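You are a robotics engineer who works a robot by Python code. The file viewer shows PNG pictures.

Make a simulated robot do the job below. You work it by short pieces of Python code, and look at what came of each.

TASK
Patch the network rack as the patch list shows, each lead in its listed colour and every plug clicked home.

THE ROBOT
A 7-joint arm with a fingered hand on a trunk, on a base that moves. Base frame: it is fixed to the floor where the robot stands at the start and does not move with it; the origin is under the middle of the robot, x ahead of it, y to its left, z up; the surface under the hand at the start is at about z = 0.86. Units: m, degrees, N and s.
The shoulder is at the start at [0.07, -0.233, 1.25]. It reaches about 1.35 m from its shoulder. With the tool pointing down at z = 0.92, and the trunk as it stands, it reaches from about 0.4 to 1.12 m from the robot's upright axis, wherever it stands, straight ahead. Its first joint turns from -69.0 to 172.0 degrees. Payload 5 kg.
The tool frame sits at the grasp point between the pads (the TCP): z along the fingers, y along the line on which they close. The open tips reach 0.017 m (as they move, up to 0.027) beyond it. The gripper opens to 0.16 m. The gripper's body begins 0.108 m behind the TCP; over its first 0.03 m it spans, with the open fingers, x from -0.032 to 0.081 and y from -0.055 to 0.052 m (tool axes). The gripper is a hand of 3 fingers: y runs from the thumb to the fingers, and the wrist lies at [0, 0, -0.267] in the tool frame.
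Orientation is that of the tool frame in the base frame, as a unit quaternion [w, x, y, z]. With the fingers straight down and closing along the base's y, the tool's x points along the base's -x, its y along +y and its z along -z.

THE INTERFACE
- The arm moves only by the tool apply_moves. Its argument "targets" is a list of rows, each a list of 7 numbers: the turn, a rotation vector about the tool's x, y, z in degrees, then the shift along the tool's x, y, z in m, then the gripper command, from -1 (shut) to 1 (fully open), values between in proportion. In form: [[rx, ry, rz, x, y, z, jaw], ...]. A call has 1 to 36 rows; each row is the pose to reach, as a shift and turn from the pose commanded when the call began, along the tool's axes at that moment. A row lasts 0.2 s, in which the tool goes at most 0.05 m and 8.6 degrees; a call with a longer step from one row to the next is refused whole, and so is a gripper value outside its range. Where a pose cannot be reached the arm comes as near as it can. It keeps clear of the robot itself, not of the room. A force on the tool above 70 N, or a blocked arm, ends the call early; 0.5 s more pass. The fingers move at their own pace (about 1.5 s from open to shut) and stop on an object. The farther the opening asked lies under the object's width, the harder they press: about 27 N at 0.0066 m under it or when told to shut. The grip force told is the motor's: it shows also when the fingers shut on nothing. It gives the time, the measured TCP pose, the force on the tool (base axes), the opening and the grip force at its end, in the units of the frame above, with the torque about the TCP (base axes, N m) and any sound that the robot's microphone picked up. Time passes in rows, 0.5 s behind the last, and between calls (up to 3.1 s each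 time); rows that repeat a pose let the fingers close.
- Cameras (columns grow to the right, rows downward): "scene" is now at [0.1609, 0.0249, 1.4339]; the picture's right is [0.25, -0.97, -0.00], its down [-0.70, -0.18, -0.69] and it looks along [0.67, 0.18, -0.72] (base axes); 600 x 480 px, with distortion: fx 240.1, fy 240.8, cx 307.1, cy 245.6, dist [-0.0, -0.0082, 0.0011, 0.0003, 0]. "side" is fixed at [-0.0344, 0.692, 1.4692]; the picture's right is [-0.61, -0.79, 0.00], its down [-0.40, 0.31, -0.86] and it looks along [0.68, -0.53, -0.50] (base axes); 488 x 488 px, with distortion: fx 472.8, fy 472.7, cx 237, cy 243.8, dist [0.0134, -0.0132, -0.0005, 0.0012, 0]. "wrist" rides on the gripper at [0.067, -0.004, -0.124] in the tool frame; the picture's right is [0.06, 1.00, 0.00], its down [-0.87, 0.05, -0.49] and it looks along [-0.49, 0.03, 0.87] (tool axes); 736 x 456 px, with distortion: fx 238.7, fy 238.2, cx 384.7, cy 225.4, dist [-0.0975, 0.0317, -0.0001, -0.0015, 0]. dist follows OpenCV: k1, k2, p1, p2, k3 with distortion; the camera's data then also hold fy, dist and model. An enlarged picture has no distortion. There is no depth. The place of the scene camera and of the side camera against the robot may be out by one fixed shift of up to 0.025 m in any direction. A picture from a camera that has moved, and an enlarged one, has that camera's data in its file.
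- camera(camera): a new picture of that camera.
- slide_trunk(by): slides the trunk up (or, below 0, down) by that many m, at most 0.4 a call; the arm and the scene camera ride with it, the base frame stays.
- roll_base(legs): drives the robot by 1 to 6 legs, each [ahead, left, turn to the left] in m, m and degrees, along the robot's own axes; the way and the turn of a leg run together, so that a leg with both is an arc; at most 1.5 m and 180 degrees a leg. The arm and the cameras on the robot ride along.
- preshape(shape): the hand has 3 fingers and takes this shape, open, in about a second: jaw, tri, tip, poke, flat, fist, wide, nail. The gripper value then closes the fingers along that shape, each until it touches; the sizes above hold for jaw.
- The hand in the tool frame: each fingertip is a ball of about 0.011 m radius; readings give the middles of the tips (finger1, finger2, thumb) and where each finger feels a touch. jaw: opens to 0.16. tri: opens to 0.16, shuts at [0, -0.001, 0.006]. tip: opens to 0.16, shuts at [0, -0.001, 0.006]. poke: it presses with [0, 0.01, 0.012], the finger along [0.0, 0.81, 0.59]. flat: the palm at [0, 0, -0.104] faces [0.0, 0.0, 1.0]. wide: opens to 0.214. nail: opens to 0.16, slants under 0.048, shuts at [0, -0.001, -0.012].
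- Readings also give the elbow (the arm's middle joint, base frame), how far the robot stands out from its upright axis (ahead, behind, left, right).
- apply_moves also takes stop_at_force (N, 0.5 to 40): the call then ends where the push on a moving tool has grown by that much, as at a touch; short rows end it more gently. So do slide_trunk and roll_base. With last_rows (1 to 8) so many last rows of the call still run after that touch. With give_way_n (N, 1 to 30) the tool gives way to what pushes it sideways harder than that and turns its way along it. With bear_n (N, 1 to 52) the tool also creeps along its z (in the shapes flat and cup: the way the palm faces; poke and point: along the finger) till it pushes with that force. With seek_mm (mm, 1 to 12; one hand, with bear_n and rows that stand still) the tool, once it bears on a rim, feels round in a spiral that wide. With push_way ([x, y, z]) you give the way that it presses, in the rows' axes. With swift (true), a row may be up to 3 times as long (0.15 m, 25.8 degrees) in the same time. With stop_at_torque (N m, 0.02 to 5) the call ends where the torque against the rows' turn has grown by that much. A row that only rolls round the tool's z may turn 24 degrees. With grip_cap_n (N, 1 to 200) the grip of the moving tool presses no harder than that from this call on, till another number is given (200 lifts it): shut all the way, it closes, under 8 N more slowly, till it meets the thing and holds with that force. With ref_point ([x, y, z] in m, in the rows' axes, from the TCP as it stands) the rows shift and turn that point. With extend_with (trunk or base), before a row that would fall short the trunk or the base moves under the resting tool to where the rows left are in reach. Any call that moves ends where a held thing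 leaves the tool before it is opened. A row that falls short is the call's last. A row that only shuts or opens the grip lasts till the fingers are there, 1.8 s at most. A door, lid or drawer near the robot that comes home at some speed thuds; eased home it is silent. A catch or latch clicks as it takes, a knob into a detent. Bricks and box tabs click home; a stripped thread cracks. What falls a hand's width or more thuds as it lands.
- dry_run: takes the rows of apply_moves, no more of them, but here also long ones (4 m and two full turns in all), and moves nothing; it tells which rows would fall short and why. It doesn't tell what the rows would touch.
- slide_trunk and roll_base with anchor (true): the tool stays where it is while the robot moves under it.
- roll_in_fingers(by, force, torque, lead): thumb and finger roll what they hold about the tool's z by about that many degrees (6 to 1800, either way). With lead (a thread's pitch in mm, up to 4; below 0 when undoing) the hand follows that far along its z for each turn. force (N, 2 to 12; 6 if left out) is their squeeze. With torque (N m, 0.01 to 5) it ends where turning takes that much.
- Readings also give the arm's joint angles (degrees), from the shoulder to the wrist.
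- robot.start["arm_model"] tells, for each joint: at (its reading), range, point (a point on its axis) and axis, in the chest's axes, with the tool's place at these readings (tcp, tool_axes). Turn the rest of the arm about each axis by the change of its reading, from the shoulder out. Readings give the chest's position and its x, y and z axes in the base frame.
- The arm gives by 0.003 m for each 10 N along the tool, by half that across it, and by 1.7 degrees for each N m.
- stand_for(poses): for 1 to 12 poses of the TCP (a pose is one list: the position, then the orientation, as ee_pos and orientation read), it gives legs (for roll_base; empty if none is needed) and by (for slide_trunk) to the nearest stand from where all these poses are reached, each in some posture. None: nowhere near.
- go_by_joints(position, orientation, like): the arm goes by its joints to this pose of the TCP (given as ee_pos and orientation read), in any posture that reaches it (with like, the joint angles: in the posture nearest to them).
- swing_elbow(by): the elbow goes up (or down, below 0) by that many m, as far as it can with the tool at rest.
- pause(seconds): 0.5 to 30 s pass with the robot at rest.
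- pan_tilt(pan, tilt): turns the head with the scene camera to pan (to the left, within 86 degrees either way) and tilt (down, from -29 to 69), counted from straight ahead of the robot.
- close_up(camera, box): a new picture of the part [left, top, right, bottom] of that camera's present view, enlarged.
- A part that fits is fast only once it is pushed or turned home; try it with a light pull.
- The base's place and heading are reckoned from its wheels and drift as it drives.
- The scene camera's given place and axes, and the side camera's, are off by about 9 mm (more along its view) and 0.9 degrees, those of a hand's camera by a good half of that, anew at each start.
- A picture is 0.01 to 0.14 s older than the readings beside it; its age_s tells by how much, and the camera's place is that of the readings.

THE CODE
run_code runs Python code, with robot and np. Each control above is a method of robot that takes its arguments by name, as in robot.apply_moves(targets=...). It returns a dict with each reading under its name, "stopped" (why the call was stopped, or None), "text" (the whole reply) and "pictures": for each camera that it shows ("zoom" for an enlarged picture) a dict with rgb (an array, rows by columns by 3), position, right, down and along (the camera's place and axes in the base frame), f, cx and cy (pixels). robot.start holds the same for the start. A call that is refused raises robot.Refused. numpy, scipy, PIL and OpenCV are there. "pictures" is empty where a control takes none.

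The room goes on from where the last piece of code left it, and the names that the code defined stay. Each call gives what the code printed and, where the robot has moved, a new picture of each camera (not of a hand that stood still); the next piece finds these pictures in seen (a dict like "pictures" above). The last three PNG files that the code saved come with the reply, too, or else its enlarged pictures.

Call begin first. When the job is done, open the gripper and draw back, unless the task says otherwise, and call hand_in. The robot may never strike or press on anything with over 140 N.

Request:
begin()

```text
The code runs in /workdir/runs/start0.
clock: 0.0
ee_pos: [0.9616, -0.0227, 1.2773]
orientation: [-0.001, -0.001, 1.0, 0.0]
force: [0.3, -0.2, 0.4]
moment: [-0.01, 0.0, 0.0]
finger_gap: 0.1598
gripper_force: 0.0
shape: jaw
fingertips: [[0.0146, 0.0897, 0.0073], [-0.0144, 0.0899, 0.0077], [0.0002, -0.0923, 0.0058]]
joint angles: [128.0, -7.1, -145.0, 43.9, -84.2, 66.8, 34.2]
elbow: [0.5284, -0.1428, 1.5655]
trunk travel left (down, up): [-0.64, 0.3]
robot x, y, heading: [0.0003, 0.0021, 0.0]
stands out: [1.021, 0.28, 0.28, 0.312]
chest position: [0.0058, -0.0023, 1.2489]
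chest axes: [[1.0, 0.0, -0.0054], [0.0, 1.0, 0.0013], [0.0054, -0.0013, 1.0]]
head pan, tilt: [14.6, 46.1]
at 0 s; pictures: scene, wrist, side
```

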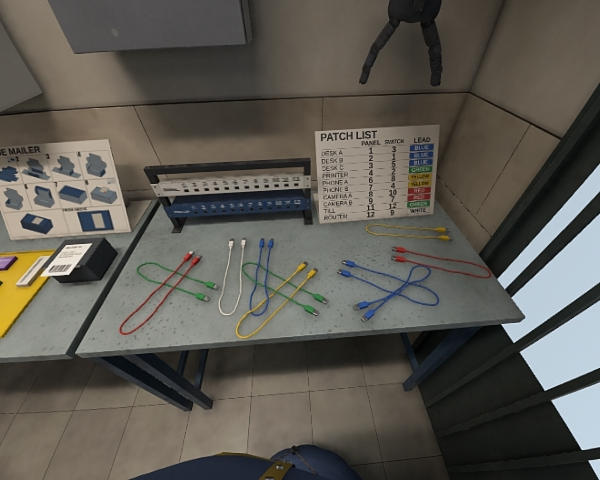

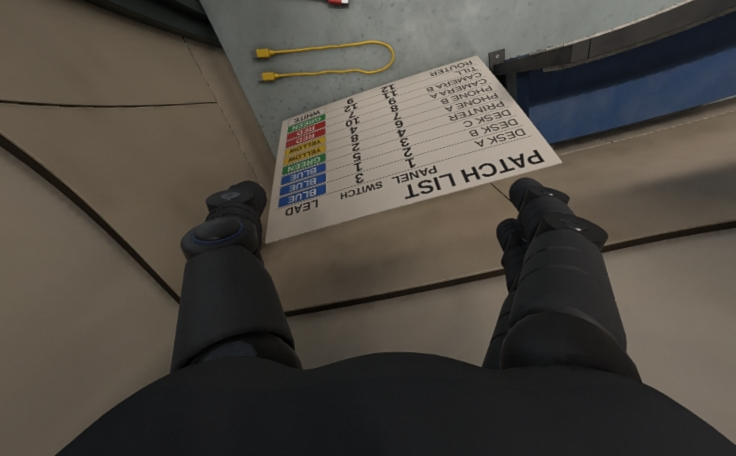

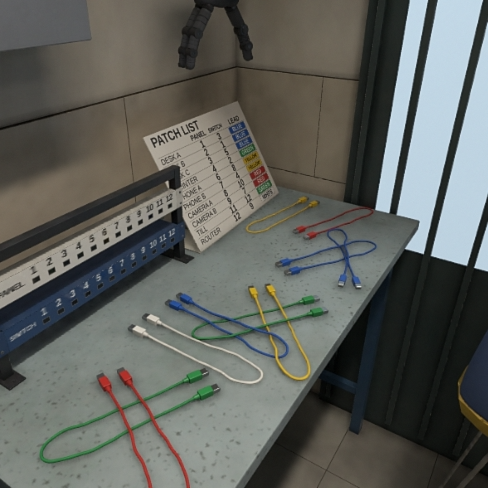

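```python
import time, json
print(robot.start.keys())
print(robot.start['arm_model'])
print({k:(v if k!='pictures' else None) for k,v in robot.start.items() if k not in('text','arm_model')})
for c,p in robot.start['pictures'].items():
    print(c,{k:v for k,v in p.items() if k!='rgb'})
r=robot.close_up(camera='scene',box=[305,115,455,235])
r2=robot.close_up(camera='scene',box=[135,140,325,250])
r3=robot.close_up(camera='side',box=[0,160,210,400])
print(r['text'])
```

```text
dict_keys(['stopped', 'text', 'clock', 'ee_pos', 'orientation', 'force', 'moment', 'finger_gap', 'gripper_force', 'shape', 'fingertips', 'joint angles', 'elbow', 'trunk travel left (down, up)', 'robot x, y, heading', 'stands out', 'chest position', 'chest axes', 'head pan, tilt', 'pictures', 'arm_model'])
{'at': [128.04, -7.1, -144.98, 43.88, -84.21, 66.78, 34.23], 'range': [[-66.0, 170.0], [-23.0, 147.0], [-147.0, 147.0], [2.0, 144.0], [-84.0, 84.0], [-115.0, 115.0], [-172.0, 172.0]], 'point': [[0.0633, -0.1436, 0.0011], [0.0633, -0.2315, 0.0012], [0.1944, -0.2106, 0.1049], [0.5173, -0.1402, 0.321], [0.8964, 0.0528, 0.342], [0.9455, -0.0189, 0.3055], [0.946, -0.019, 0.2505]], 'axis': [[0.0, -1.0, 0.0013], [0.6205, -0.0011, -0.7842], [0.7782, 0.1244, 0.6156], [-0.4354, 0.8132, 0.3861], [0.2132, -0.3236, 0.9219], [0.8262, 0.5633, 0.0066], [0.0096, -0.0023, -1.0]], 'slides': [False, False, False, False, False, False, False], 'tcp': [0.9481, -0.0195, 0.0388], 'tool_axes': [[-1.0, -0.0009, -0.0096], [-0.0009, 1.0, -0.0023], [0.0096, -0.0023, -1.0]]}
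{'stopped': None, 'clock': 0.0, 'ee_pos': [0.9616, -0.0227, 1.2773], 'orientation': [-0.001, -0.001, 1.0, 0.0], 'force': [0.3, -0.2, 0.4], 'moment': [-0.01, 0.0, 0.0], 'finger_gap': 0.1598, 'gripper_force': 0.0, 'shape': 'jaw', 'fingertips': [[0.0146, 0.0897, 0.0073], [-0.0144, 0.0899, 0.0077], [0.0002, -0.0923, 0.0058]], 'joint angles': [128.0, -7.1, -145.0, 43.9, -84.2, 66.8, 34.2], 'elbow': [0.5284, -0.1428, 1.5655], 'trunk travel left (down, up)': [-0.64, 0.3], 'robot x, y, heading': [0.0003, 0.0021, 0.0], 'stands out': [1.021, 0.28, 0.28, 0.312], 'chest position': [0.0058, -0.0023, 1.2489], 'chest axes': [[1.0, 0.0, -0.0054], [0.0, 1.0, 0.0013], [0.0054, -0.0013, 1.0]], 'head pan, tilt': [14.6, 46.1], 'pictures': None}
scene {'position': array([0.1609, 0.0249, 1.4339]), 'right': array([ 0.2515, -0.9678, -0.0027]), 'down': array([-0.7012, -0.1803, -0.6898]), 'along': array([ 0.6671,  0.1754, -0.724 ]), 'f': 240.1, 'cx': 307.1, 'cy': 245.6, 'fy': 240.8, 'dist': array([-0.    , -0.0082,  0.0011,  0.0003,  0.    ]), 'model': 'radial', 'age_s': 0.036}
wrist {'position': array([ 0.8951, -0.0265,  1.4005]), 'right': array([-6.33e-02,  9.98e-01, -5.00e-04]), 'down': array([0.8698, 0.0554, 0.4904]), 'along': array([ 0.4895,  0.0307, -0.8715]), 'f': 238.7, 'cx': 384.7, 'cy': 225.4, 'fy': 238.2, 'dist': array([-0.0975,  0.0317, -0.0001, -0.0015,  0.    ]), 'model': 'radial', 'age_s': 0.037}
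side {'position': array([-0.0344,  0.692 ,  1.4692]), 'right': array([-0.6139, -0.7893,  0.    ]), 'down': array([-0.398 ,  0.3095, -0.8636]), 'along': array([ 0.6817, -0.5302, -0.5042]), 'f': 472.8, 'cx': 237.0, 'cy': 243.8, 'fy': 472.7, 'dist': array([ 0.0134, -0.0132, -0.0005,  0.0012,  0.    ]), 'model': 'radial', 'age_s': 0.027}
3.98 times; it has an f, cx and cy of its own
at 0 s; pictures: 002_zoom.png, 003_zoom.png, 004_zoom.png
```

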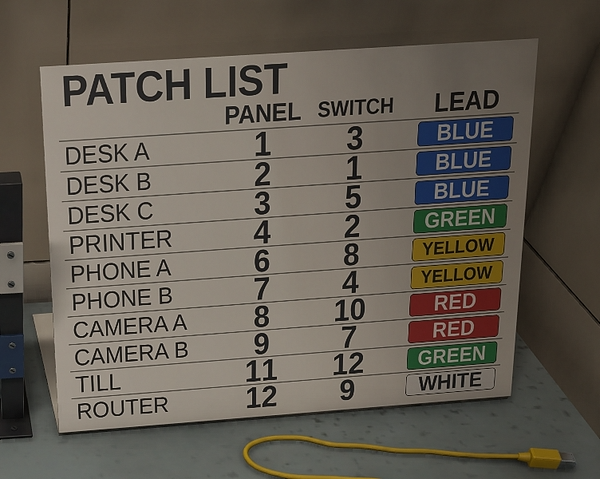

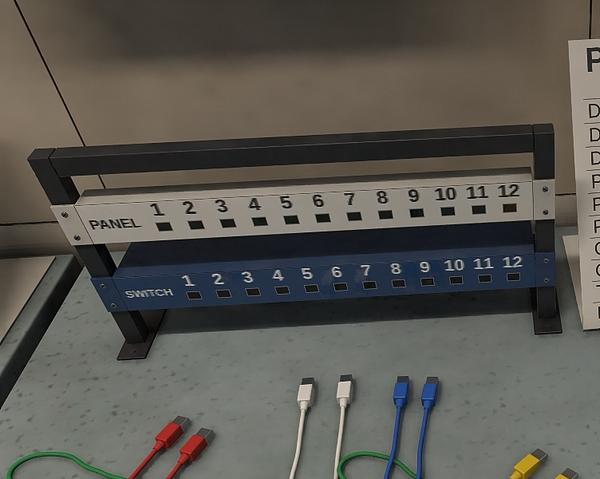

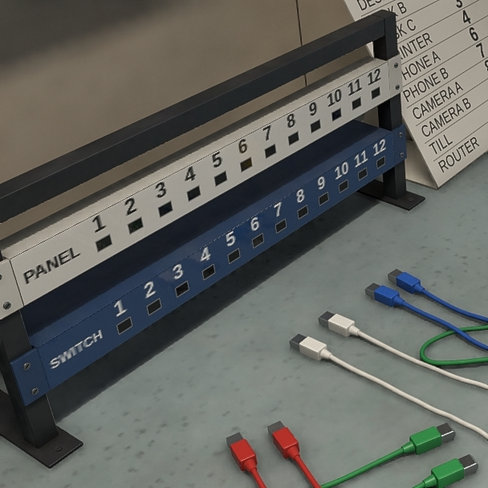

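```python
r=robot.close_up(camera='scene',box=[110,230,270,350])
r2=robot.close_up(camera='scene',box=[220,230,380,350])
r3=robot.close_up(camera='scene',box=[330,210,510,340])
print({k:v for k,v in r['pictures']['zoom'].items() if k!='rgb'})
```

```text
{'position': array([0.1609, 0.0249, 1.4339]), 'right': array([ 0.2515, -0.9678, -0.0027]), 'down': array([-0.7012, -0.1803, -0.6898]), 'along': array([ 0.6671,  0.1754, -0.724 ]), 'f': 893.8, 'cx': 738.0, 'cy': 74.2, 'age_s': 0.036}
at 0 s; pictures: 005_zoom.png, 006_zoom.png, 007_zoom.png
```

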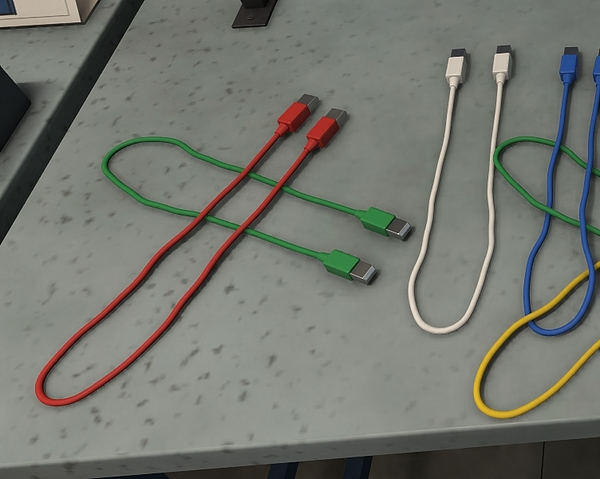

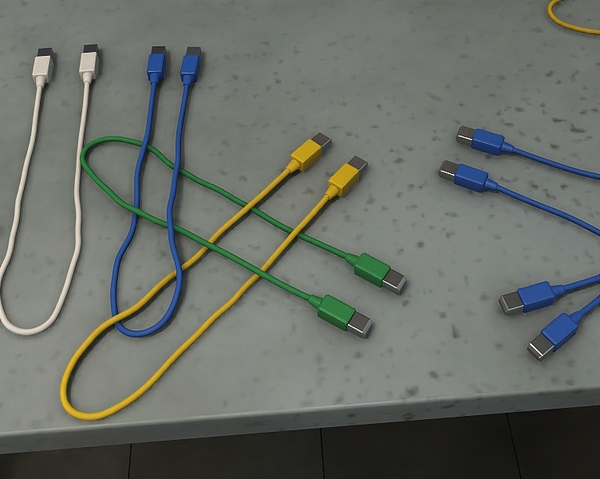

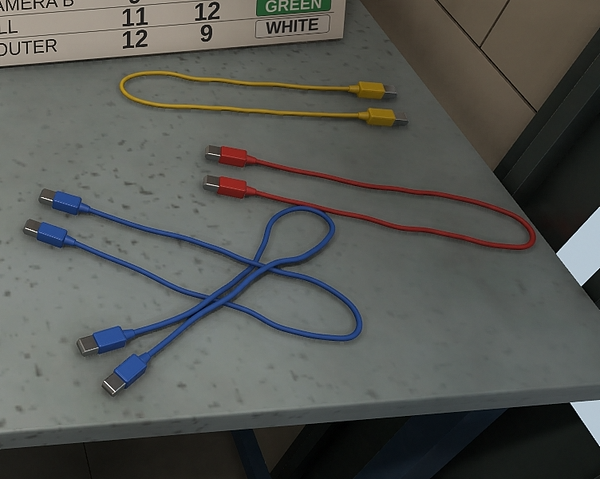

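```python
r=robot.close_up(camera='side',box=[115,280,205,360])
r2=robot.close_up(camera='side',box=[10,245,95,330])
r3=robot.close_up(camera='side',box=[160,350,240,420])
```

```text
at 0 s; pictures: 008_zoom.png, 009_zoom.png, 010_zoom.png
```

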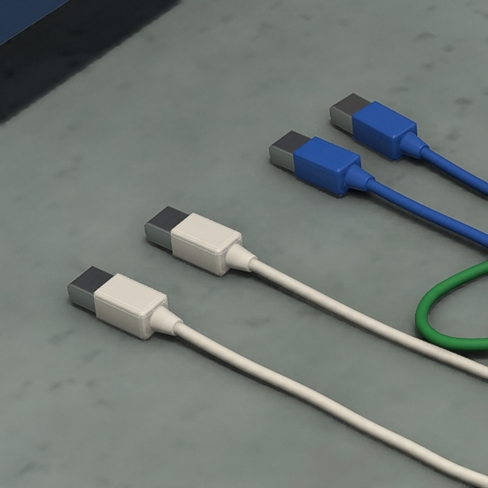

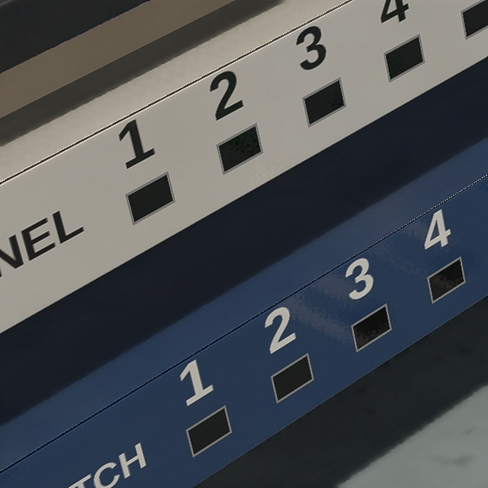

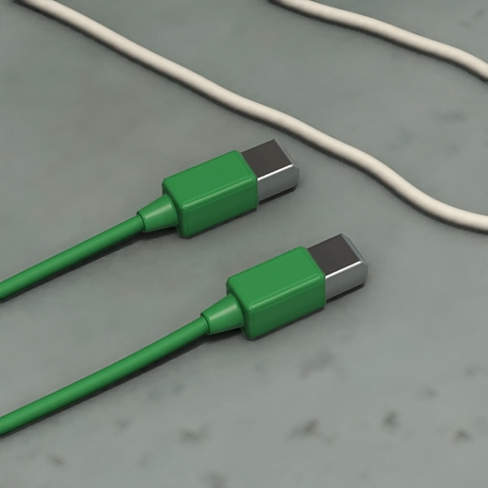

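```python
import cv2
from scipy.spatial.transform import Rotation as Rot
from PIL import Image
np.set_printoptions(precision=4,suppress=True,linewidth=160)
def Kd(p):
    K=np.array([[p['f'],0,p['cx']],[0,p.get('fy',p['f']),p['cy']],[0,0,1.]])
    d=np.array(p.get('dist',np.zeros(5)),float)
    return K,d
def Rc(p):
    M=np.array([p['right'],p['down'],p['along']],float).T
    u,s,vt=np.linalg.svd(M); return u@vt
def ray(p,uv):
    K,d=Kd(p)
    n=cv2.undistortPointsIter(np.array([[uv]],float),K,d,None,None,(cv2.TERM_CRITERIA_COUNT|cv2.TERM_CRITERIA_EPS,50,1e-9))[0,0]
    v=Rc(p)@np.array([n[0],n[1],1.]); return np.array(p['position'],float),v/np.linalg.norm(v)
def onz(p,uv,z):
    o,v=ray(p,uv); return o+v*(z-o[2])/v[2]
def onplane(p,uv,p0,n):
    o,v=ray(p,uv); return o+v*np.dot(np.array(p0)-o,n)/np.dot(v,n)
def proj(p,X):
    K,d=Kd(p); X=np.atleast_2d(X).astype(float)
    Xc=(X-p['position'])@Rc(p)
    uv,_=cv2.projectPoints(Xc,np.zeros(3),np.zeros(3),K,d); return uv[:,0]
def tri(rays):
    A=np.zeros((3,3));b=np.zeros(3)
    for o,v in rays:
        M=np.eye(3)-np.outer(v,v);A+=M;b+=M@o
    X=np.linalg.solve(A,b)
    return X,[np.linalg.norm(np.cross(X-o,v)) for o,v in rays]
def save(img,name):
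    Image.fromarray(np.ascontiguousarray(img).astype(np.uint8)).save(name)
a=robot.close_up(camera='scene',box=[135,140,325,250])['pictures']['zoom']
b=robot.close_up(camera='side',box=[0,160,210,400])['pictures']['zoom']
for n,u,v in [('P1',(163,227),(103,242)),('P12',(510,208),(375,95)),('S1',(194,295),(124,327)),('S12',(513,277),(380,162)),('wplug',(306,390),(313,348)),('bplug',(432,390),(407,283))]:
    print(n,tri([ray(a,u),ray(b,v)]))
S=robot.start['pictures']['scene']
for n,u in [('tablefl',(77,353)),('tablefr',(524,317)),('tablebr',(438,200)),('tablebl',(160,200))]:
    print(n,onz(S,u,0.86))
```

```text
P1 (array([0.6891, 0.5551, 1.0132]), [np.float64(0.0046700020195112), np.float64(0.004670002019511146)])
P12 (array([0.8041, 0.2287, 1.011 ]), [np.float64(0.0007324123801753302), np.float64(0.0007324123801756174)])
S1 (array([0.6916, 0.5557, 0.9237]), [np.float64(0.0032705554480221472), np.float64(0.00327055544802243)])
S12 (array([0.8041, 0.2284, 0.9253]), [np.float64(0.002162767957420743), np.float64(0.0021627679574206743)])
wplug (array([0.6361, 0.4096, 0.8639]), [np.float64(2.8460252132620587e-07), np.float64(2.8460252138958267e-07)])
bplug (array([0.6721, 0.2819, 0.8604]), [np.float64(0.0002546053042000248), np.float64(0.00025460530419980275)])
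tablefl [0.2212 0.5991 0.86  ]
tablefr [ 0.5843 -0.4416  0.86  ]
tablebr [ 1.066  -0.2825  0.86  ]
tablebl [0.7881 0.8056 0.86  ]
at 0 s; pictures: 011_zoom.png, 012_zoom.png
```

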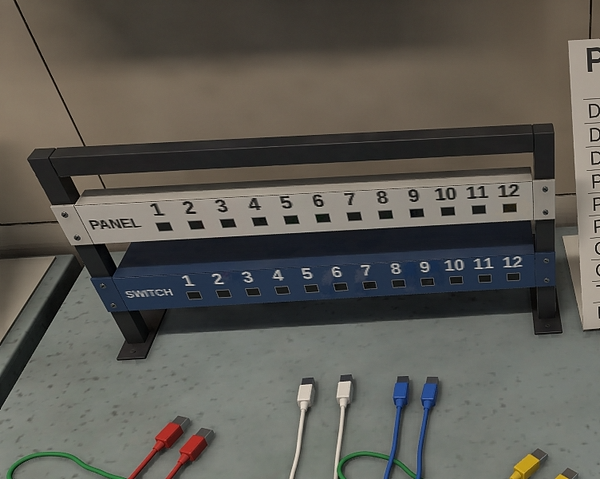

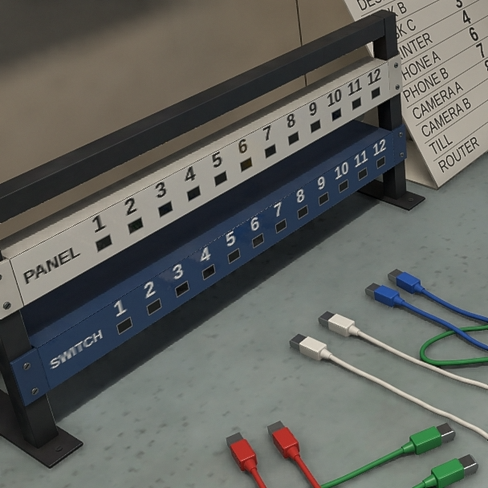

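```python
def q2R(q): return Rot.from_quat([q[1],q[2],q[3],q[0]]).as_matrix()
def R2q(R):
    q=Rot.from_matrix(R).as_quat(); return [float(q[3]),float(q[0]),float(q[1]),float(q[2])]
class St: pass
st=St(); st.r=robot.start; st.jaw=1.0
def upd(r):
    st.r=r
    if r.get('stopped'): print('STOPPED:',r['stopped'])
    return r
def pose():
    return np.array(st.r['ee_pos'],float),q2R(st.r['orientation'])
def brief(r=None):
    r=r or st.r
    ks=['clock','ee_pos','force','moment','finger_gap','gripper_force','joint angles']
    print({k:r.get(k) for k in ks}, [l for l in r['text'].split('\n') if any(w in l.lower() for w in('sound','touch','click','short','thud'))])
def rows_to(p1,R1,jaw=None,step=0.04,astep=7.5,p0=None,R0=None,nmin=1):
    if p0 is None: p0,R0=pose()
    jaw=st.jaw if jaw is None else jaw
    d=R0.T@(np.array(p1)-p0); rv=np.degrees(Rot.from_matrix(R0.T@R1).as_rotvec())
    n=max(nmin,int(np.ceil(np.linalg.norm(d)/step)),int(np.ceil(np.linalg.norm(rv)/astep)))
    return [[*map(float,rv*i/n),*map(float,d*i/n),float(jaw)] for i in range(1,n+1)]
def goto(p1,R1=None,jaw=None,step=0.04,astep=7.5,**kw):
    for k in range(6):
        p0,R0=pose()
        if R1 is None: R1=R0
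        rows=rows_to(p1,R1,jaw,step,astep)
        r=upd(robot.apply_moves(targets=rows[:36],**kw))
        if jaw is not None: st.jaw=jaw
        if len(rows)<=36 or r.get('stopped'): break
    return r
def Rtool(yaw,tilt=0.):
    # yaw: heading of tool -x (deg); tilt: fingers lean forward from straight down (camera under the hand)
    R0=np.array([[-1,0,0],[0,1,0],[0,0,-1.]])
    return Rot.from_euler('z',yaw,degrees=True).as_matrix()@Rot.from_euler('y',-tilt,degrees=True).as_matrix()@R0
print(Rtool(0,30))
rows=rows_to([0.62,0.15,1.12],Rtool(19.3,0))
print(robot.dry_run(targets=rows)['text'])
```

```text
[[-0.866  0.     0.5  ]
 [ 0.     1.     0.   ]
 [-0.5    0.    -0.866]]
every row is in reach
fingertips at the last pose, as now bent (base frame): [[0.574, 0.231, 1.113], [0.603, 0.241, 1.113], [0.649, 0.064, 1.115]]
at 0 s; pictures: scene, wrist, side
```

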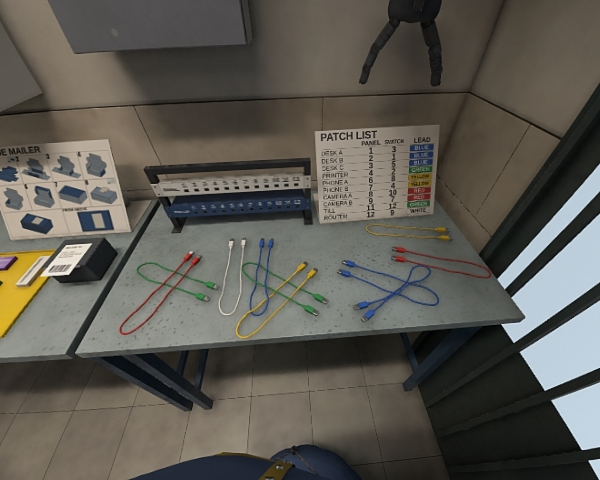

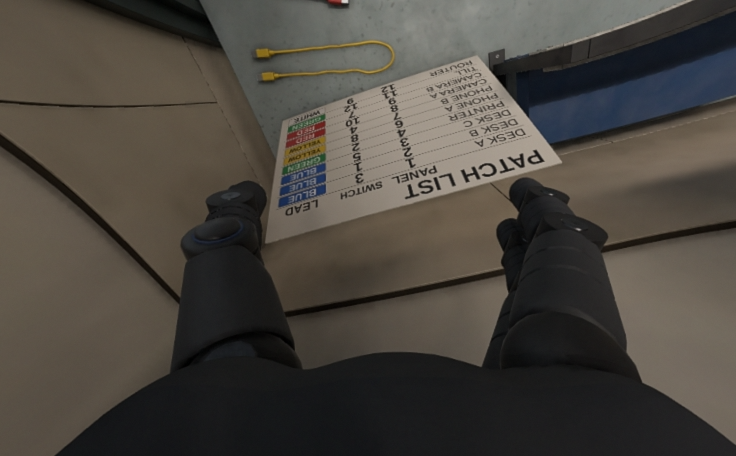

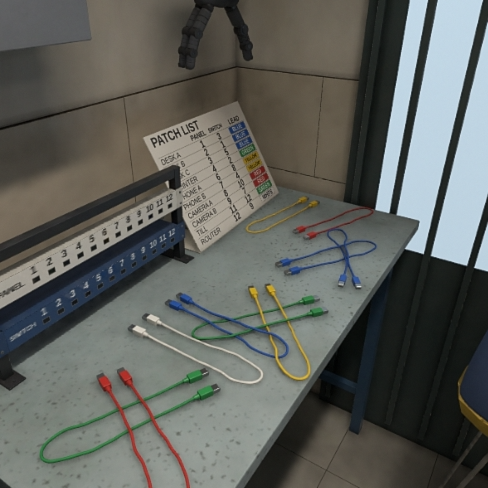

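```python
r=goto([0.60,0.15,1.10],Rtool(19.3,0)); brief()
r=upd(robot.preshape(shape='nail')); print(r['text'])
def setjaw(j,n=1,**kw):
    st.jaw=j
    return upd(robot.apply_moves(targets=[[0,0,0,0,0,0,j]]*n,**kw))
r=setjaw(-0.75); print(r['text'])
def zoomat(cam,X,half,P=None,name=None):
    P=P or robot.camera(camera=cam)['pictures'][cam]
    u,v=proj(P,X)[0]; H,W=P['rgb'].shape[:2]
    hw=half; hh=half*H/W
    u=min(max(u,hw),W-hw); v=min(max(v,hh),H-hh)
    return robot.close_up(camera=cam,box=[int(round(u-hw)),int(round(v-hh)),int(round(u+hw)),int(round(v+hh))])['pictures']['zoom']
p,R=pose()
z=zoomat('scene',p+[0,0,0.05],90); z=zoomat('side',p+[0,0,0.05],70)
```

```text
{'clock': 3.4, 'ee_pos': [0.6006, 0.1492, 1.1007], 'force': [0.0, -0.5, -1.3], 'moment': [-0.03, 0.0, 0.0], 'finger_gap': 0.1599, 'gripper_force': 0.1, 'joint angles': [128.2, 6.6, -107.8, 109.9, -64.2, 31.0, 85.2]} []
clock: 4.3
ee_pos: [0.6008, 0.149, 1.1007]
orientation: [0.0, -0.168, 0.986, 0.002]
force: [-0.1, -0.4, -0.3]
moment: [-0.01, -0.02, -0.02]
finger_gap: 0.1599
gripper_force: 0.1
shape: nail
fingertips: [[0.0166, 0.0899, 0.0053], [-0.0146, 0.0901, 0.0052], [0.0002, -0.0923, 0.0058]]
joint angles: [128.2, 6.6, -107.8, 109.9, -64.2, 31.0, 85.2]
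elbow: [0.5186, -0.2615, 1.5884]
trunk travel left (down, up): [-0.64, 0.3]
robot x, y, heading: [0.0003, 0.0021, 0.0]
stands out: [0.66, 0.28, 0.28, 0.351]
chest position: [0.0047, -0.001, 1.2501]
chest axes: [[1.0, 0.0, -0.0042], [0.0, 1.0, 0.0015], [0.0042, -0.0015, 1.0]]
head pan, tilt: [14.6, 46.1]
clock: 7.4
ee_pos: [0.6008, 0.149, 1.1007]
orientation: [0.0, -0.168, 0.986, 0.002]
force: [0.2, 0.0, -0.2]
mean force: [-0.2, 0.0, -0.04]
moment: [-0.02, 0.02, -0.02]
finger_gap: 0.0193
gripper_force: 0.1
shape: nail
fingertips: [[0.0152, 0.0175, -0.0127], [-0.0148, 0.0189, -0.0137], [0.0003, -0.0206, -0.0152]]
joint angles: [128.2, 6.6, -107.8, 109.9, -64.2, 31.0, 85.2]
elbow: [0.5186, -0.2615, 1.5884]
joints allow a turn about the tool's z of: [90.0, -270.0]
trunk travel left (down, up): [-0.64, 0.3]
robot x, y, heading: [0.0003, 0.0021, 0.0]
stands out: [0.66, 0.28, 0.28, 0.351]
chest position: [0.0047, -0.001, 1.2501]
chest axes: [[1.0, 0.0, -0.0042], [0.0, 1.0, 0.0015], [0.0042, -0.0015, 1.0]]
head pan, tilt: [14.6, 46.1]
at 7 s; pictures: scene, wrist, side, 019_zoom.png, 021_zoom.png
```

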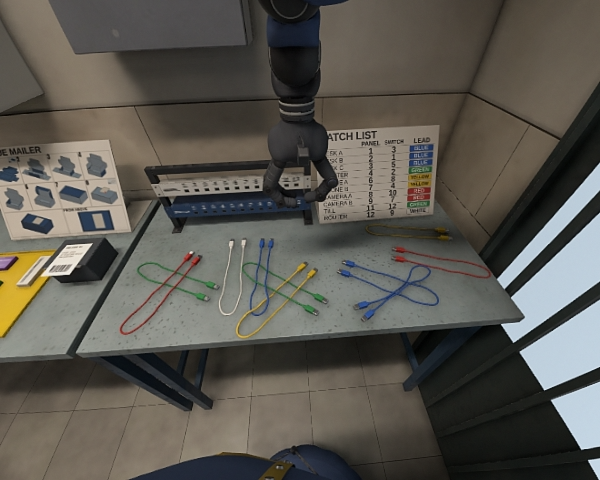

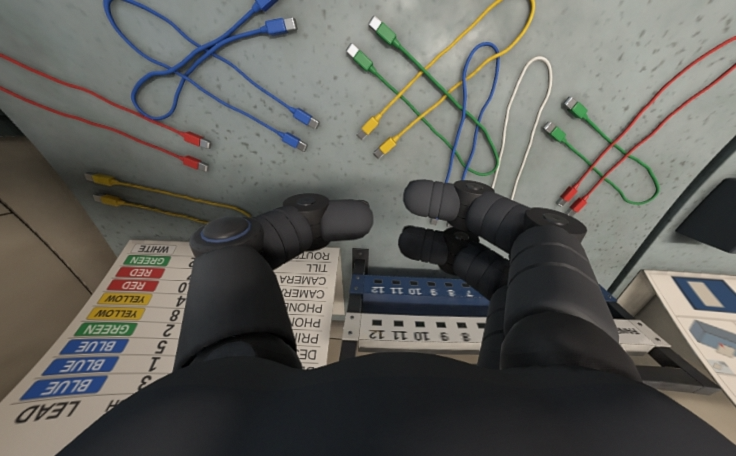

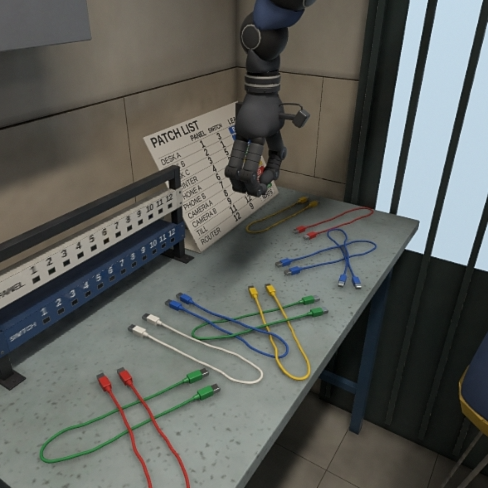

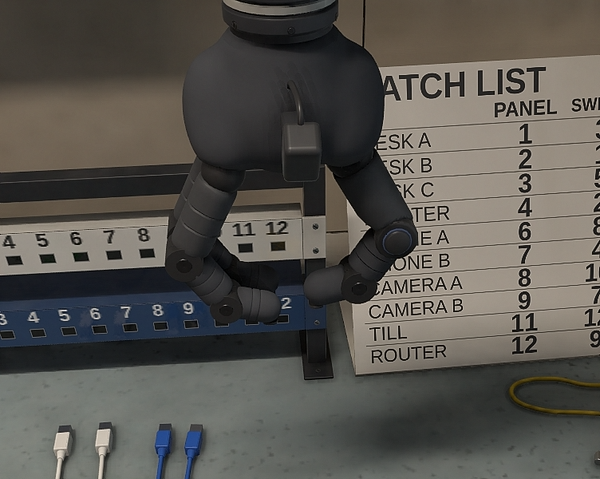

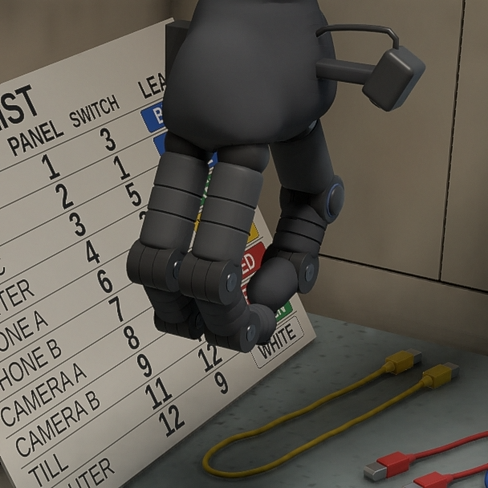

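```python
ims=[]
for sh in ['tip','tri','jaw']:
    r=upd(robot.preshape(shape=sh)); print(sh,r['fingertips'],r['finger_gap'])
    r=setjaw(-0.75); print(sh,r['fingertips'],r['finger_gap'])
    p,R=pose()
    z1=zoomat('scene',p+[0,0,0.05],60); z2=zoomat('side',p+[0,0,0.05],60); z3=zoomat('wrist',p,180)
    ims.append(np.hstack([cv2.resize(z1['rgb'],(500,400)),cv2.resize(z2['rgb'],(400,400)),cv2.resize(z3['rgb'],(645,400))]))
    r=setjaw(-1); print(sh,r['fingertips'],r['finger_gap'])
save(np.vstack(ims),'shapes.png')
```

```text
tip [[0.0155, 0.0848, 0.0078], [-0.0159, 0.0841, 0.0077], [0.0007, -0.0888, 0.0061]] 0.1564
tip [[0.0151, 0.0197, 0.0063], [-0.0146, 0.0194, 0.0055], [-0.0005, -0.0214, 0.0042]] 0.0202
tip [[0.0153, 0.0038, 0.005], [-0.0148, 0.0039, 0.0047], [0.0, -0.0064, 0.0032]] 0.0001
tri [[0.0148, 0.0884, 0.0059], [-0.0148, 0.0876, 0.0067], [0.0002, -0.0878, 0.0066]] 0.1597
tri [[0.0151, 0.0143, 0.0039], [-0.015, 0.0138, 0.004], [0.0001, -0.0167, 0.0018]] 0.0182
tri [[0.0152, 0.0063, 0.0047], [-0.0151, 0.0062, 0.0055], [0.0002, -0.0081, 0.004]] 0.0
jaw [[0.0151, 0.0831, 0.0102], [-0.0148, 0.0829, 0.0102], [0.0004, -0.0849, 0.0084]] 0.1602
jaw [[0.0145, 0.0178, 0.005], [-0.0153, 0.0186, 0.0058], [-0.0003, -0.0213, 0.0036]] 0.0199
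jaw [[0.0153, 0.0052, 0.0046], [-0.0143, 0.0051, 0.0051], [0.0001, -0.0052, 0.0028]] 0.0001
at 23 s; pictures: scene, wrist, side, shapes.png
```

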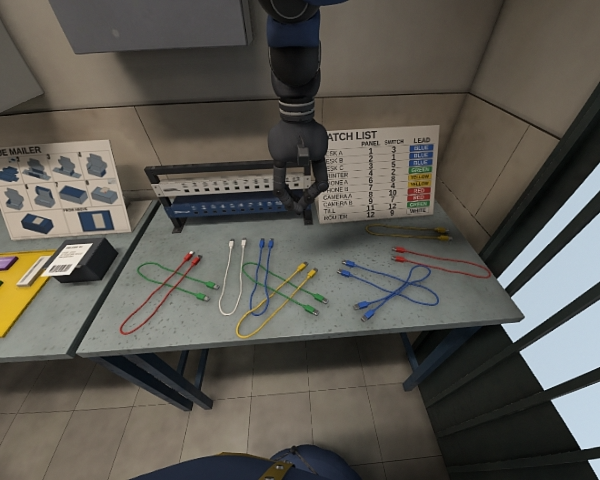

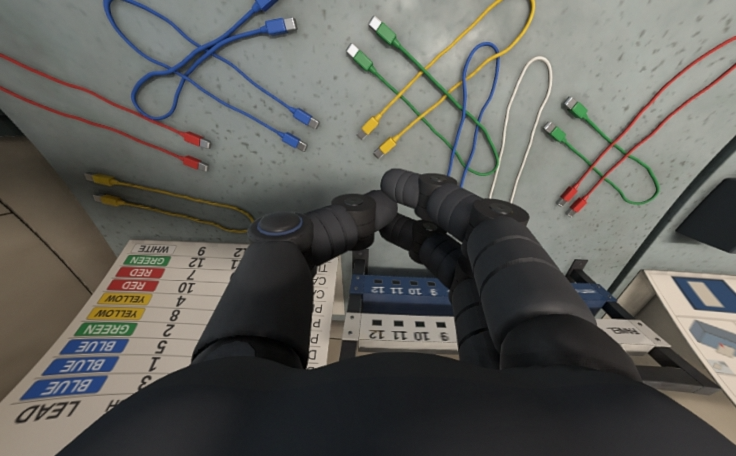

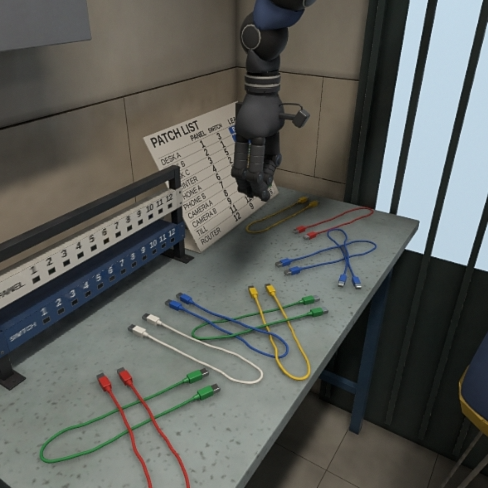

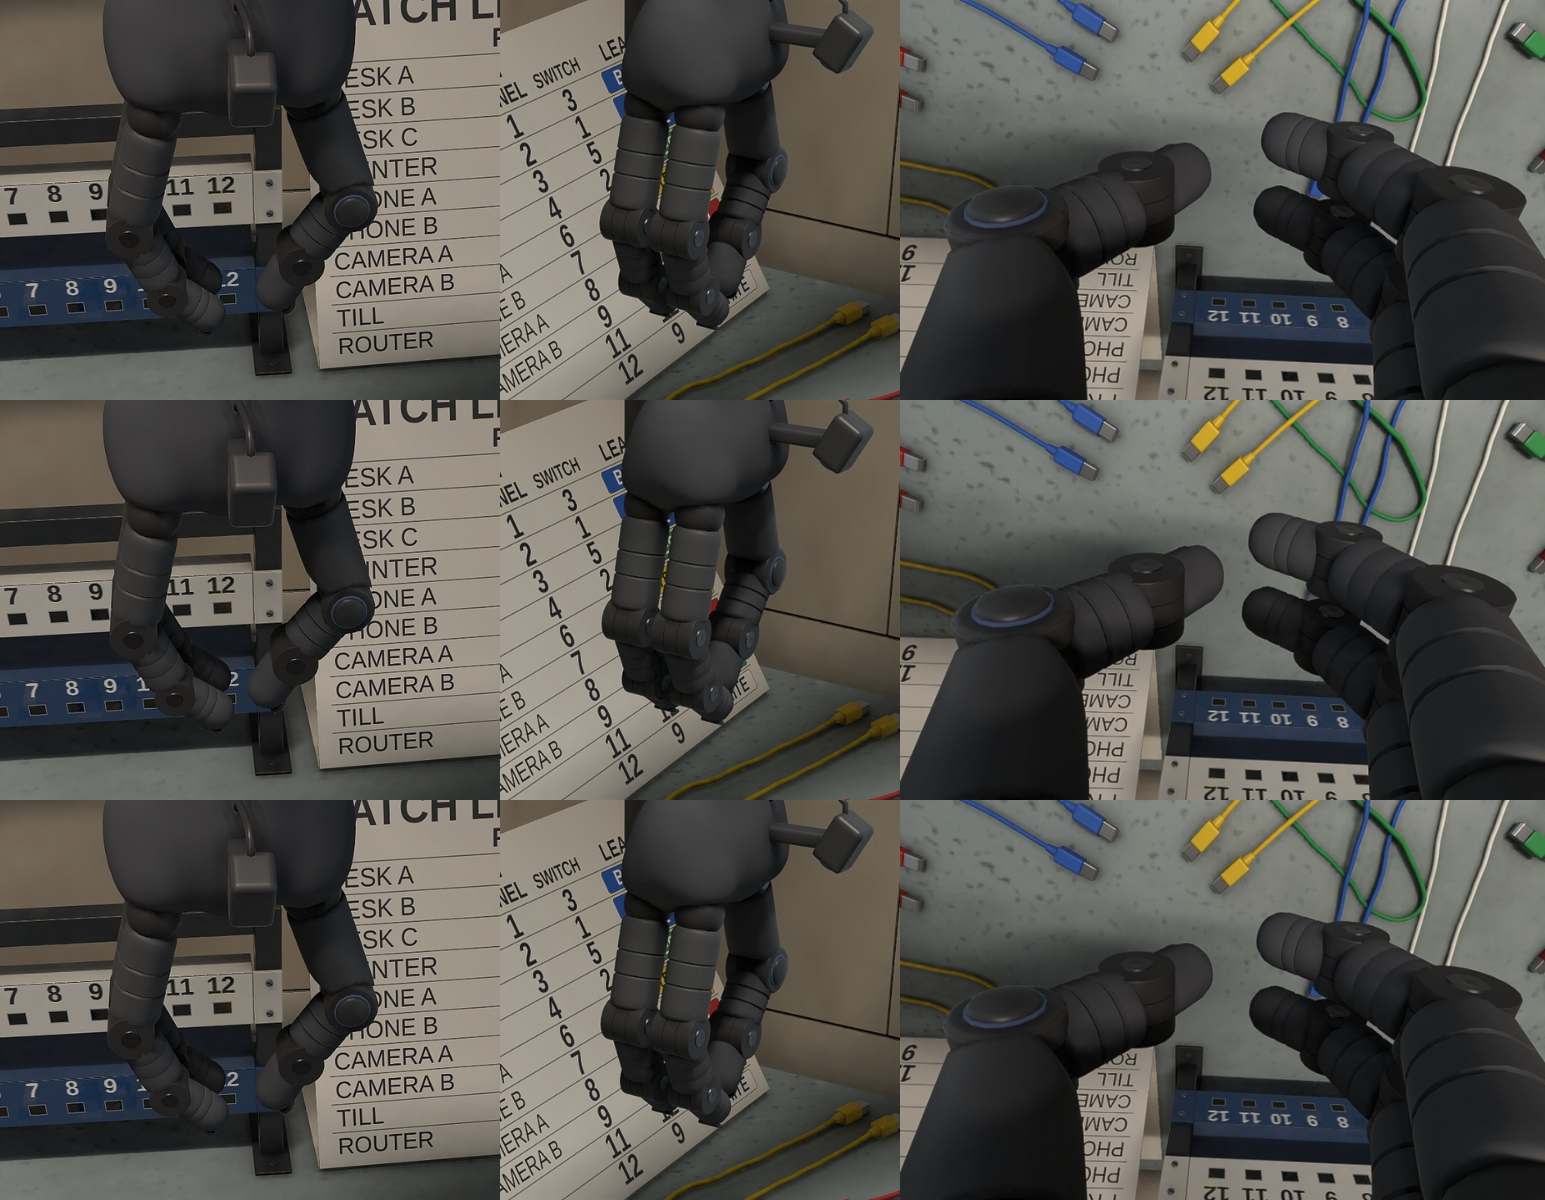

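```python
r=setjaw(0.3)
views=[]
def snap(cam='wrist',box=None):
    r=robot.camera(camera=cam) if box is None else robot.close_up(camera=cam,box=box)
    P=dict(r['pictures'][cam if box is None else 'zoom']); P['tp'],P['tR']=pose(); return P
r=goto([0.60,0.40,1.10],Rtool(19.3,0)); brief()
r=goto([0.615,0.40,0.93],Rtool(19.3,0)); brief()
W=snap(); 
z1=zoomat('wrist',[0.636,0.41,0.866],62,W)
z2=zoomat('wrist',[0.75,0.39,0.924],100,W)
```

```text
{'clock': 27.2, 'ee_pos': [0.598, 0.4043, 1.0971], 'force': [0.5, -0.7, 0.1], 'moment': [0.0, 0.04, 0.0], 'finger_gap': 0.1004, 'gripper_force': 0.2, 'joint angles': [127.2, -18.9, -106.6, 81.6, -65.3, 38.4, 84.6]} []
{'clock': 28.8, 'ee_pos': [0.6146, 0.397, 0.9277], 'force': [-0.3, 0.0, 0.5], 'moment': [-0.01, -0.01, 0.02], 'finger_gap': 0.1004, 'gripper_force': 0.1, 'joint angles': [115.3, -20.8, -114.0, 82.8, -59.6, 27.0, 86.6]} []
at 29 s; pictures: scene, wrist, side, 055_zoom.png, 056_zoom.png
```

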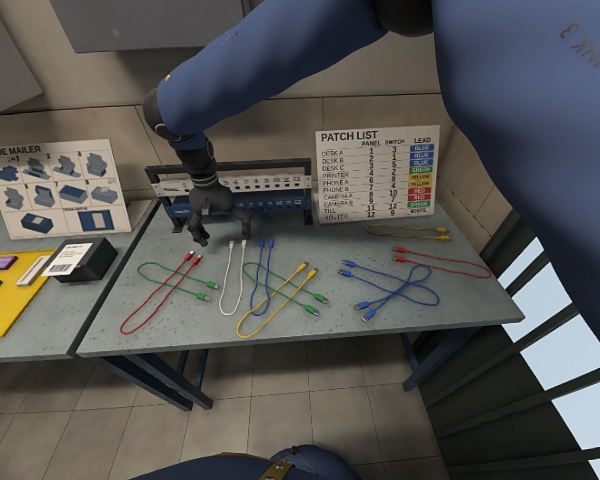

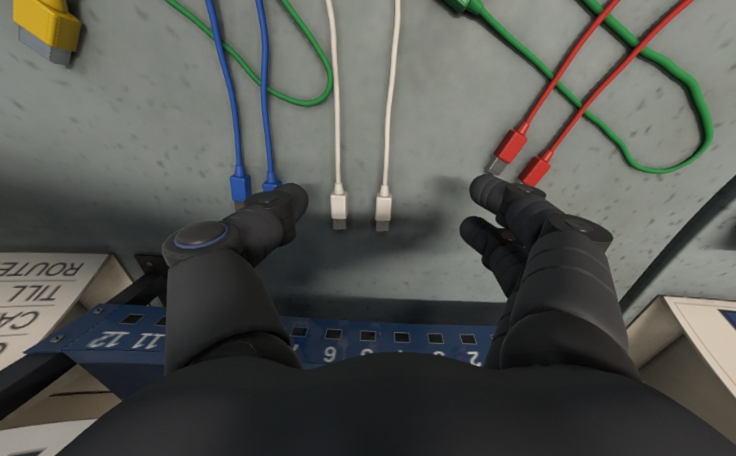

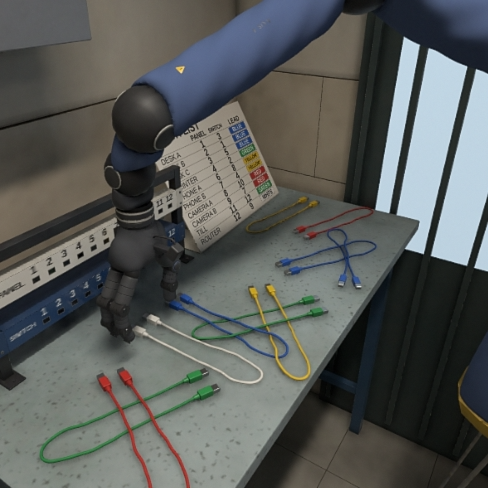

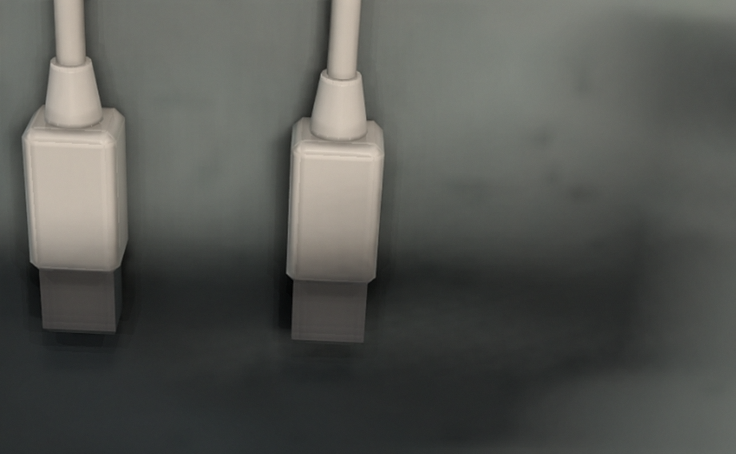

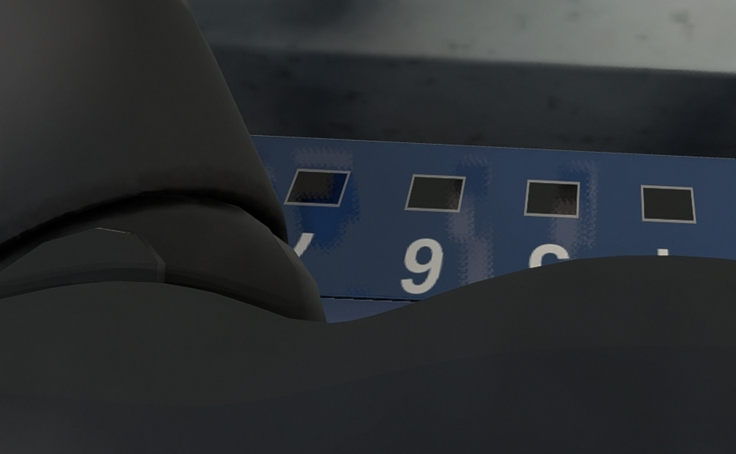

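```python
yaw0=19.3
nv=np.array([np.cos(np.radians(yaw0)),np.sin(np.radians(yaw0)),0]); lv=np.array([-nv[1],nv[0],0]); zv=np.array([0,0,1.])
B=np.array([nv,lv,zv])
def T(X): return B@np.array(X)
for n,u,z in [('body rear L',(291,153),0.869),('body rear R',(383,157),0.869),('body front L',(287,277),0.869),('body front R',(376,281),0.869),('nose tip L',(291,340),0.868),('nose tip R',(364,343),0.868),('boot end L',(320,75),0.864),('boot end R',(362,77),0.864),('cable L',(329,40),0.864),('cable R',(359,40),0.864),('rear bottom',(340,118),0.858),('rear top',(340,152),0.869)]:
    print(n,T(onz(z1,u,z))*1000)
for n,u in [('6a',(414,176)),('6b',(464,178)),('6c',(458,211)),('6d',(406,208)),('5a',(528,181)),('5b',(579,183)),('5c',(579,216)),('5d',(526,214)),('4a',(642,186)),('4b',(692,188))]:
    print(n,T(onplane(z2,u,nv*0.833,nv))*1000)
```

```text
body rear L [723.4186 165.3329 869.    ]
body rear R [723.1967 178.3694 869.    ]
body front L [743.3499 165.6374 869.    ]
body front R [743.1747 178.8818 869.    ]
nose tip L [754.7994 166.715  868.    ]
nose tip R [754.6146 177.9178 868.    ]
boot end L [713.4159 168.809  864.    ]
boot end R [713.3332 174.7454 864.    ]
cable L [708.2265 169.777  864.    ]
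cable R [707.9599 173.948  864.    ]
rear bottom [722.0844 172.1608 858.    ]
rear top [722.8225 172.2418 869.    ]
6a [833.     127.7321 914.5663]
6b [833.     140.9396 914.5283]
6c [833.     140.9481 924.0692]
6d [833.     127.6975 923.8347]
5a [833.     157.9348 914.6111]
5b [833.     171.5235 914.5602]
5c [833.     171.8571 924.0693]
5d [833.     158.2891 924.1218]
4a [833.     188.3834 914.6562]
4b [833.     201.8216 914.618 ]
at 29 s; pictures: none, as the robot has not moved
```

```python
r=goto([0.58,0.38,1.12]); r=goto([0.58,0.0,1.15],Rtool(0,0)); brief()
r=upd(robot.roll_base(legs=[[0,0,19.3],[-0.03,0.14,0]])); print(r['text'])
r=upd(robot.pan_tilt(pan=0,tilt=46))
```

```text
STOPPED: stopped in row 10: the arm was blocked (forearm on something outside); the commanded pose is now the measured one
{'clock': 32.8, 'ee_pos': [0.5779, 0.036, 1.1502], 'force': [0.9, -0.2, -0.3], 'moment': [-0.01, 0.0, -0.02], 'finger_gap': 0.1004, 'gripper_force': 0.1, 'joint angles': [130.9, 19.5, -104.7, 119.3, -70.0, 32.8, 99.3]} []
clock: 35.7
ee_pos: [0.4542, 0.355, 1.1482]
orientation: [0.001, -0.182, 0.983, 0.001]
force: [0.0, 0.0, -0.2]
moment: [0.0, 0.01, -0.01]
finger_gap: 0.1004
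gripper_force: 0.1
shape: jaw
fingertips: [[0.015, 0.0619, 0.0059], [-0.0155, 0.0622, 0.0076], [-0.0004, -0.0643, 0.0049]]
joint angles: [130.9, 19.2, -104.6, 119.2, -70.0, 32.9, 99.4]
elbow: [0.5112, -0.0723, 1.5976]
the forearm leant on something, up to 14 N
trunk travel left (down, up): [-0.64, 0.3]
robot x, y, heading: [-0.0742, 0.1301, 19.8]
stands out: [0.634, 0.28, 0.28, 0.467]
chest position: [-0.0712, 0.1269, 1.2498]
chest axes: [[0.9417, 0.3363, -0.0038], [-0.3363, 0.9417, 0.0017], [0.0042, -0.0003, 1.0]]
head pan, tilt: [14.6, 46.1]
stops so far: 1
at 37 s; pictures: scene, wrist, side
```

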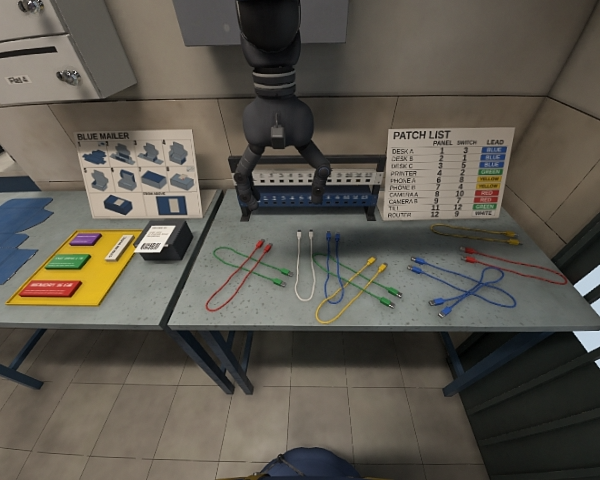

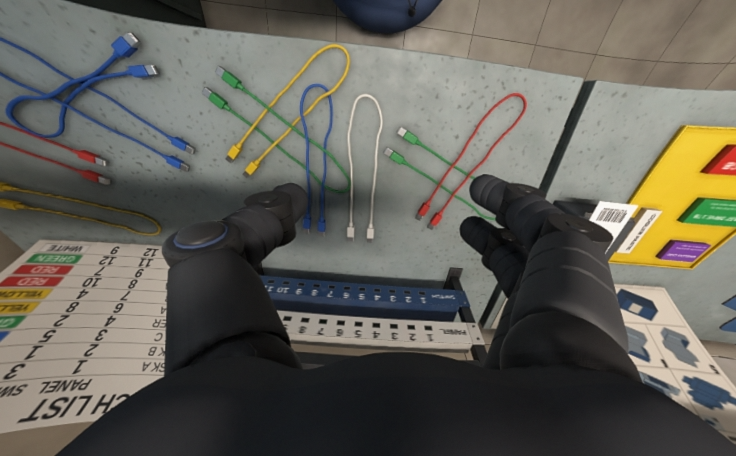

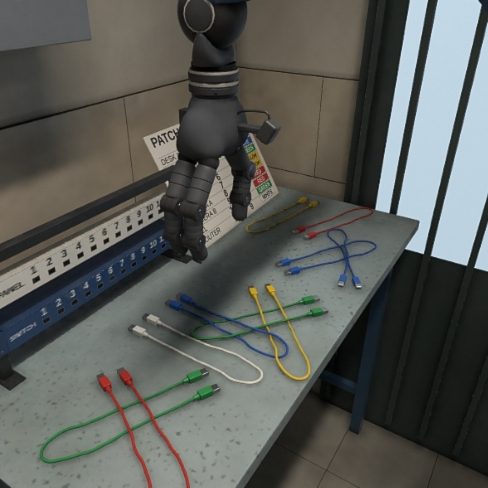

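```python
class Halt(Exception): pass
def upd(r,allow=False):
    st.r=r
    for l in r['text'].split('\n'):
        if any(w in l.lower() for w in('sound','leant','heard','click','thud','short')): print('  >>',l)
    if r.get('stopped'):
        print('STOPPED:',r['stopped'])
        if not (allow or st.allow): raise Halt(r['stopped'])
    return r
st.allow=False
room=[]
for pan,tilt in [(-50,5),(-50,40),(0,-5),(55,10)]:
    upd(robot.pan_tilt(pan=pan,tilt=tilt)); room.append(snap('scene'))
upd(robot.pan_tilt(pan=0,tilt=46))
save(np.vstack([np.hstack([room[0]['rgb'],room[1]['rgb']]),np.hstack([room[2]['rgb'],room[3]['rgb']])]),'room.png')
```

```text
at 45 s; pictures: scene, wrist, side, room.png
```

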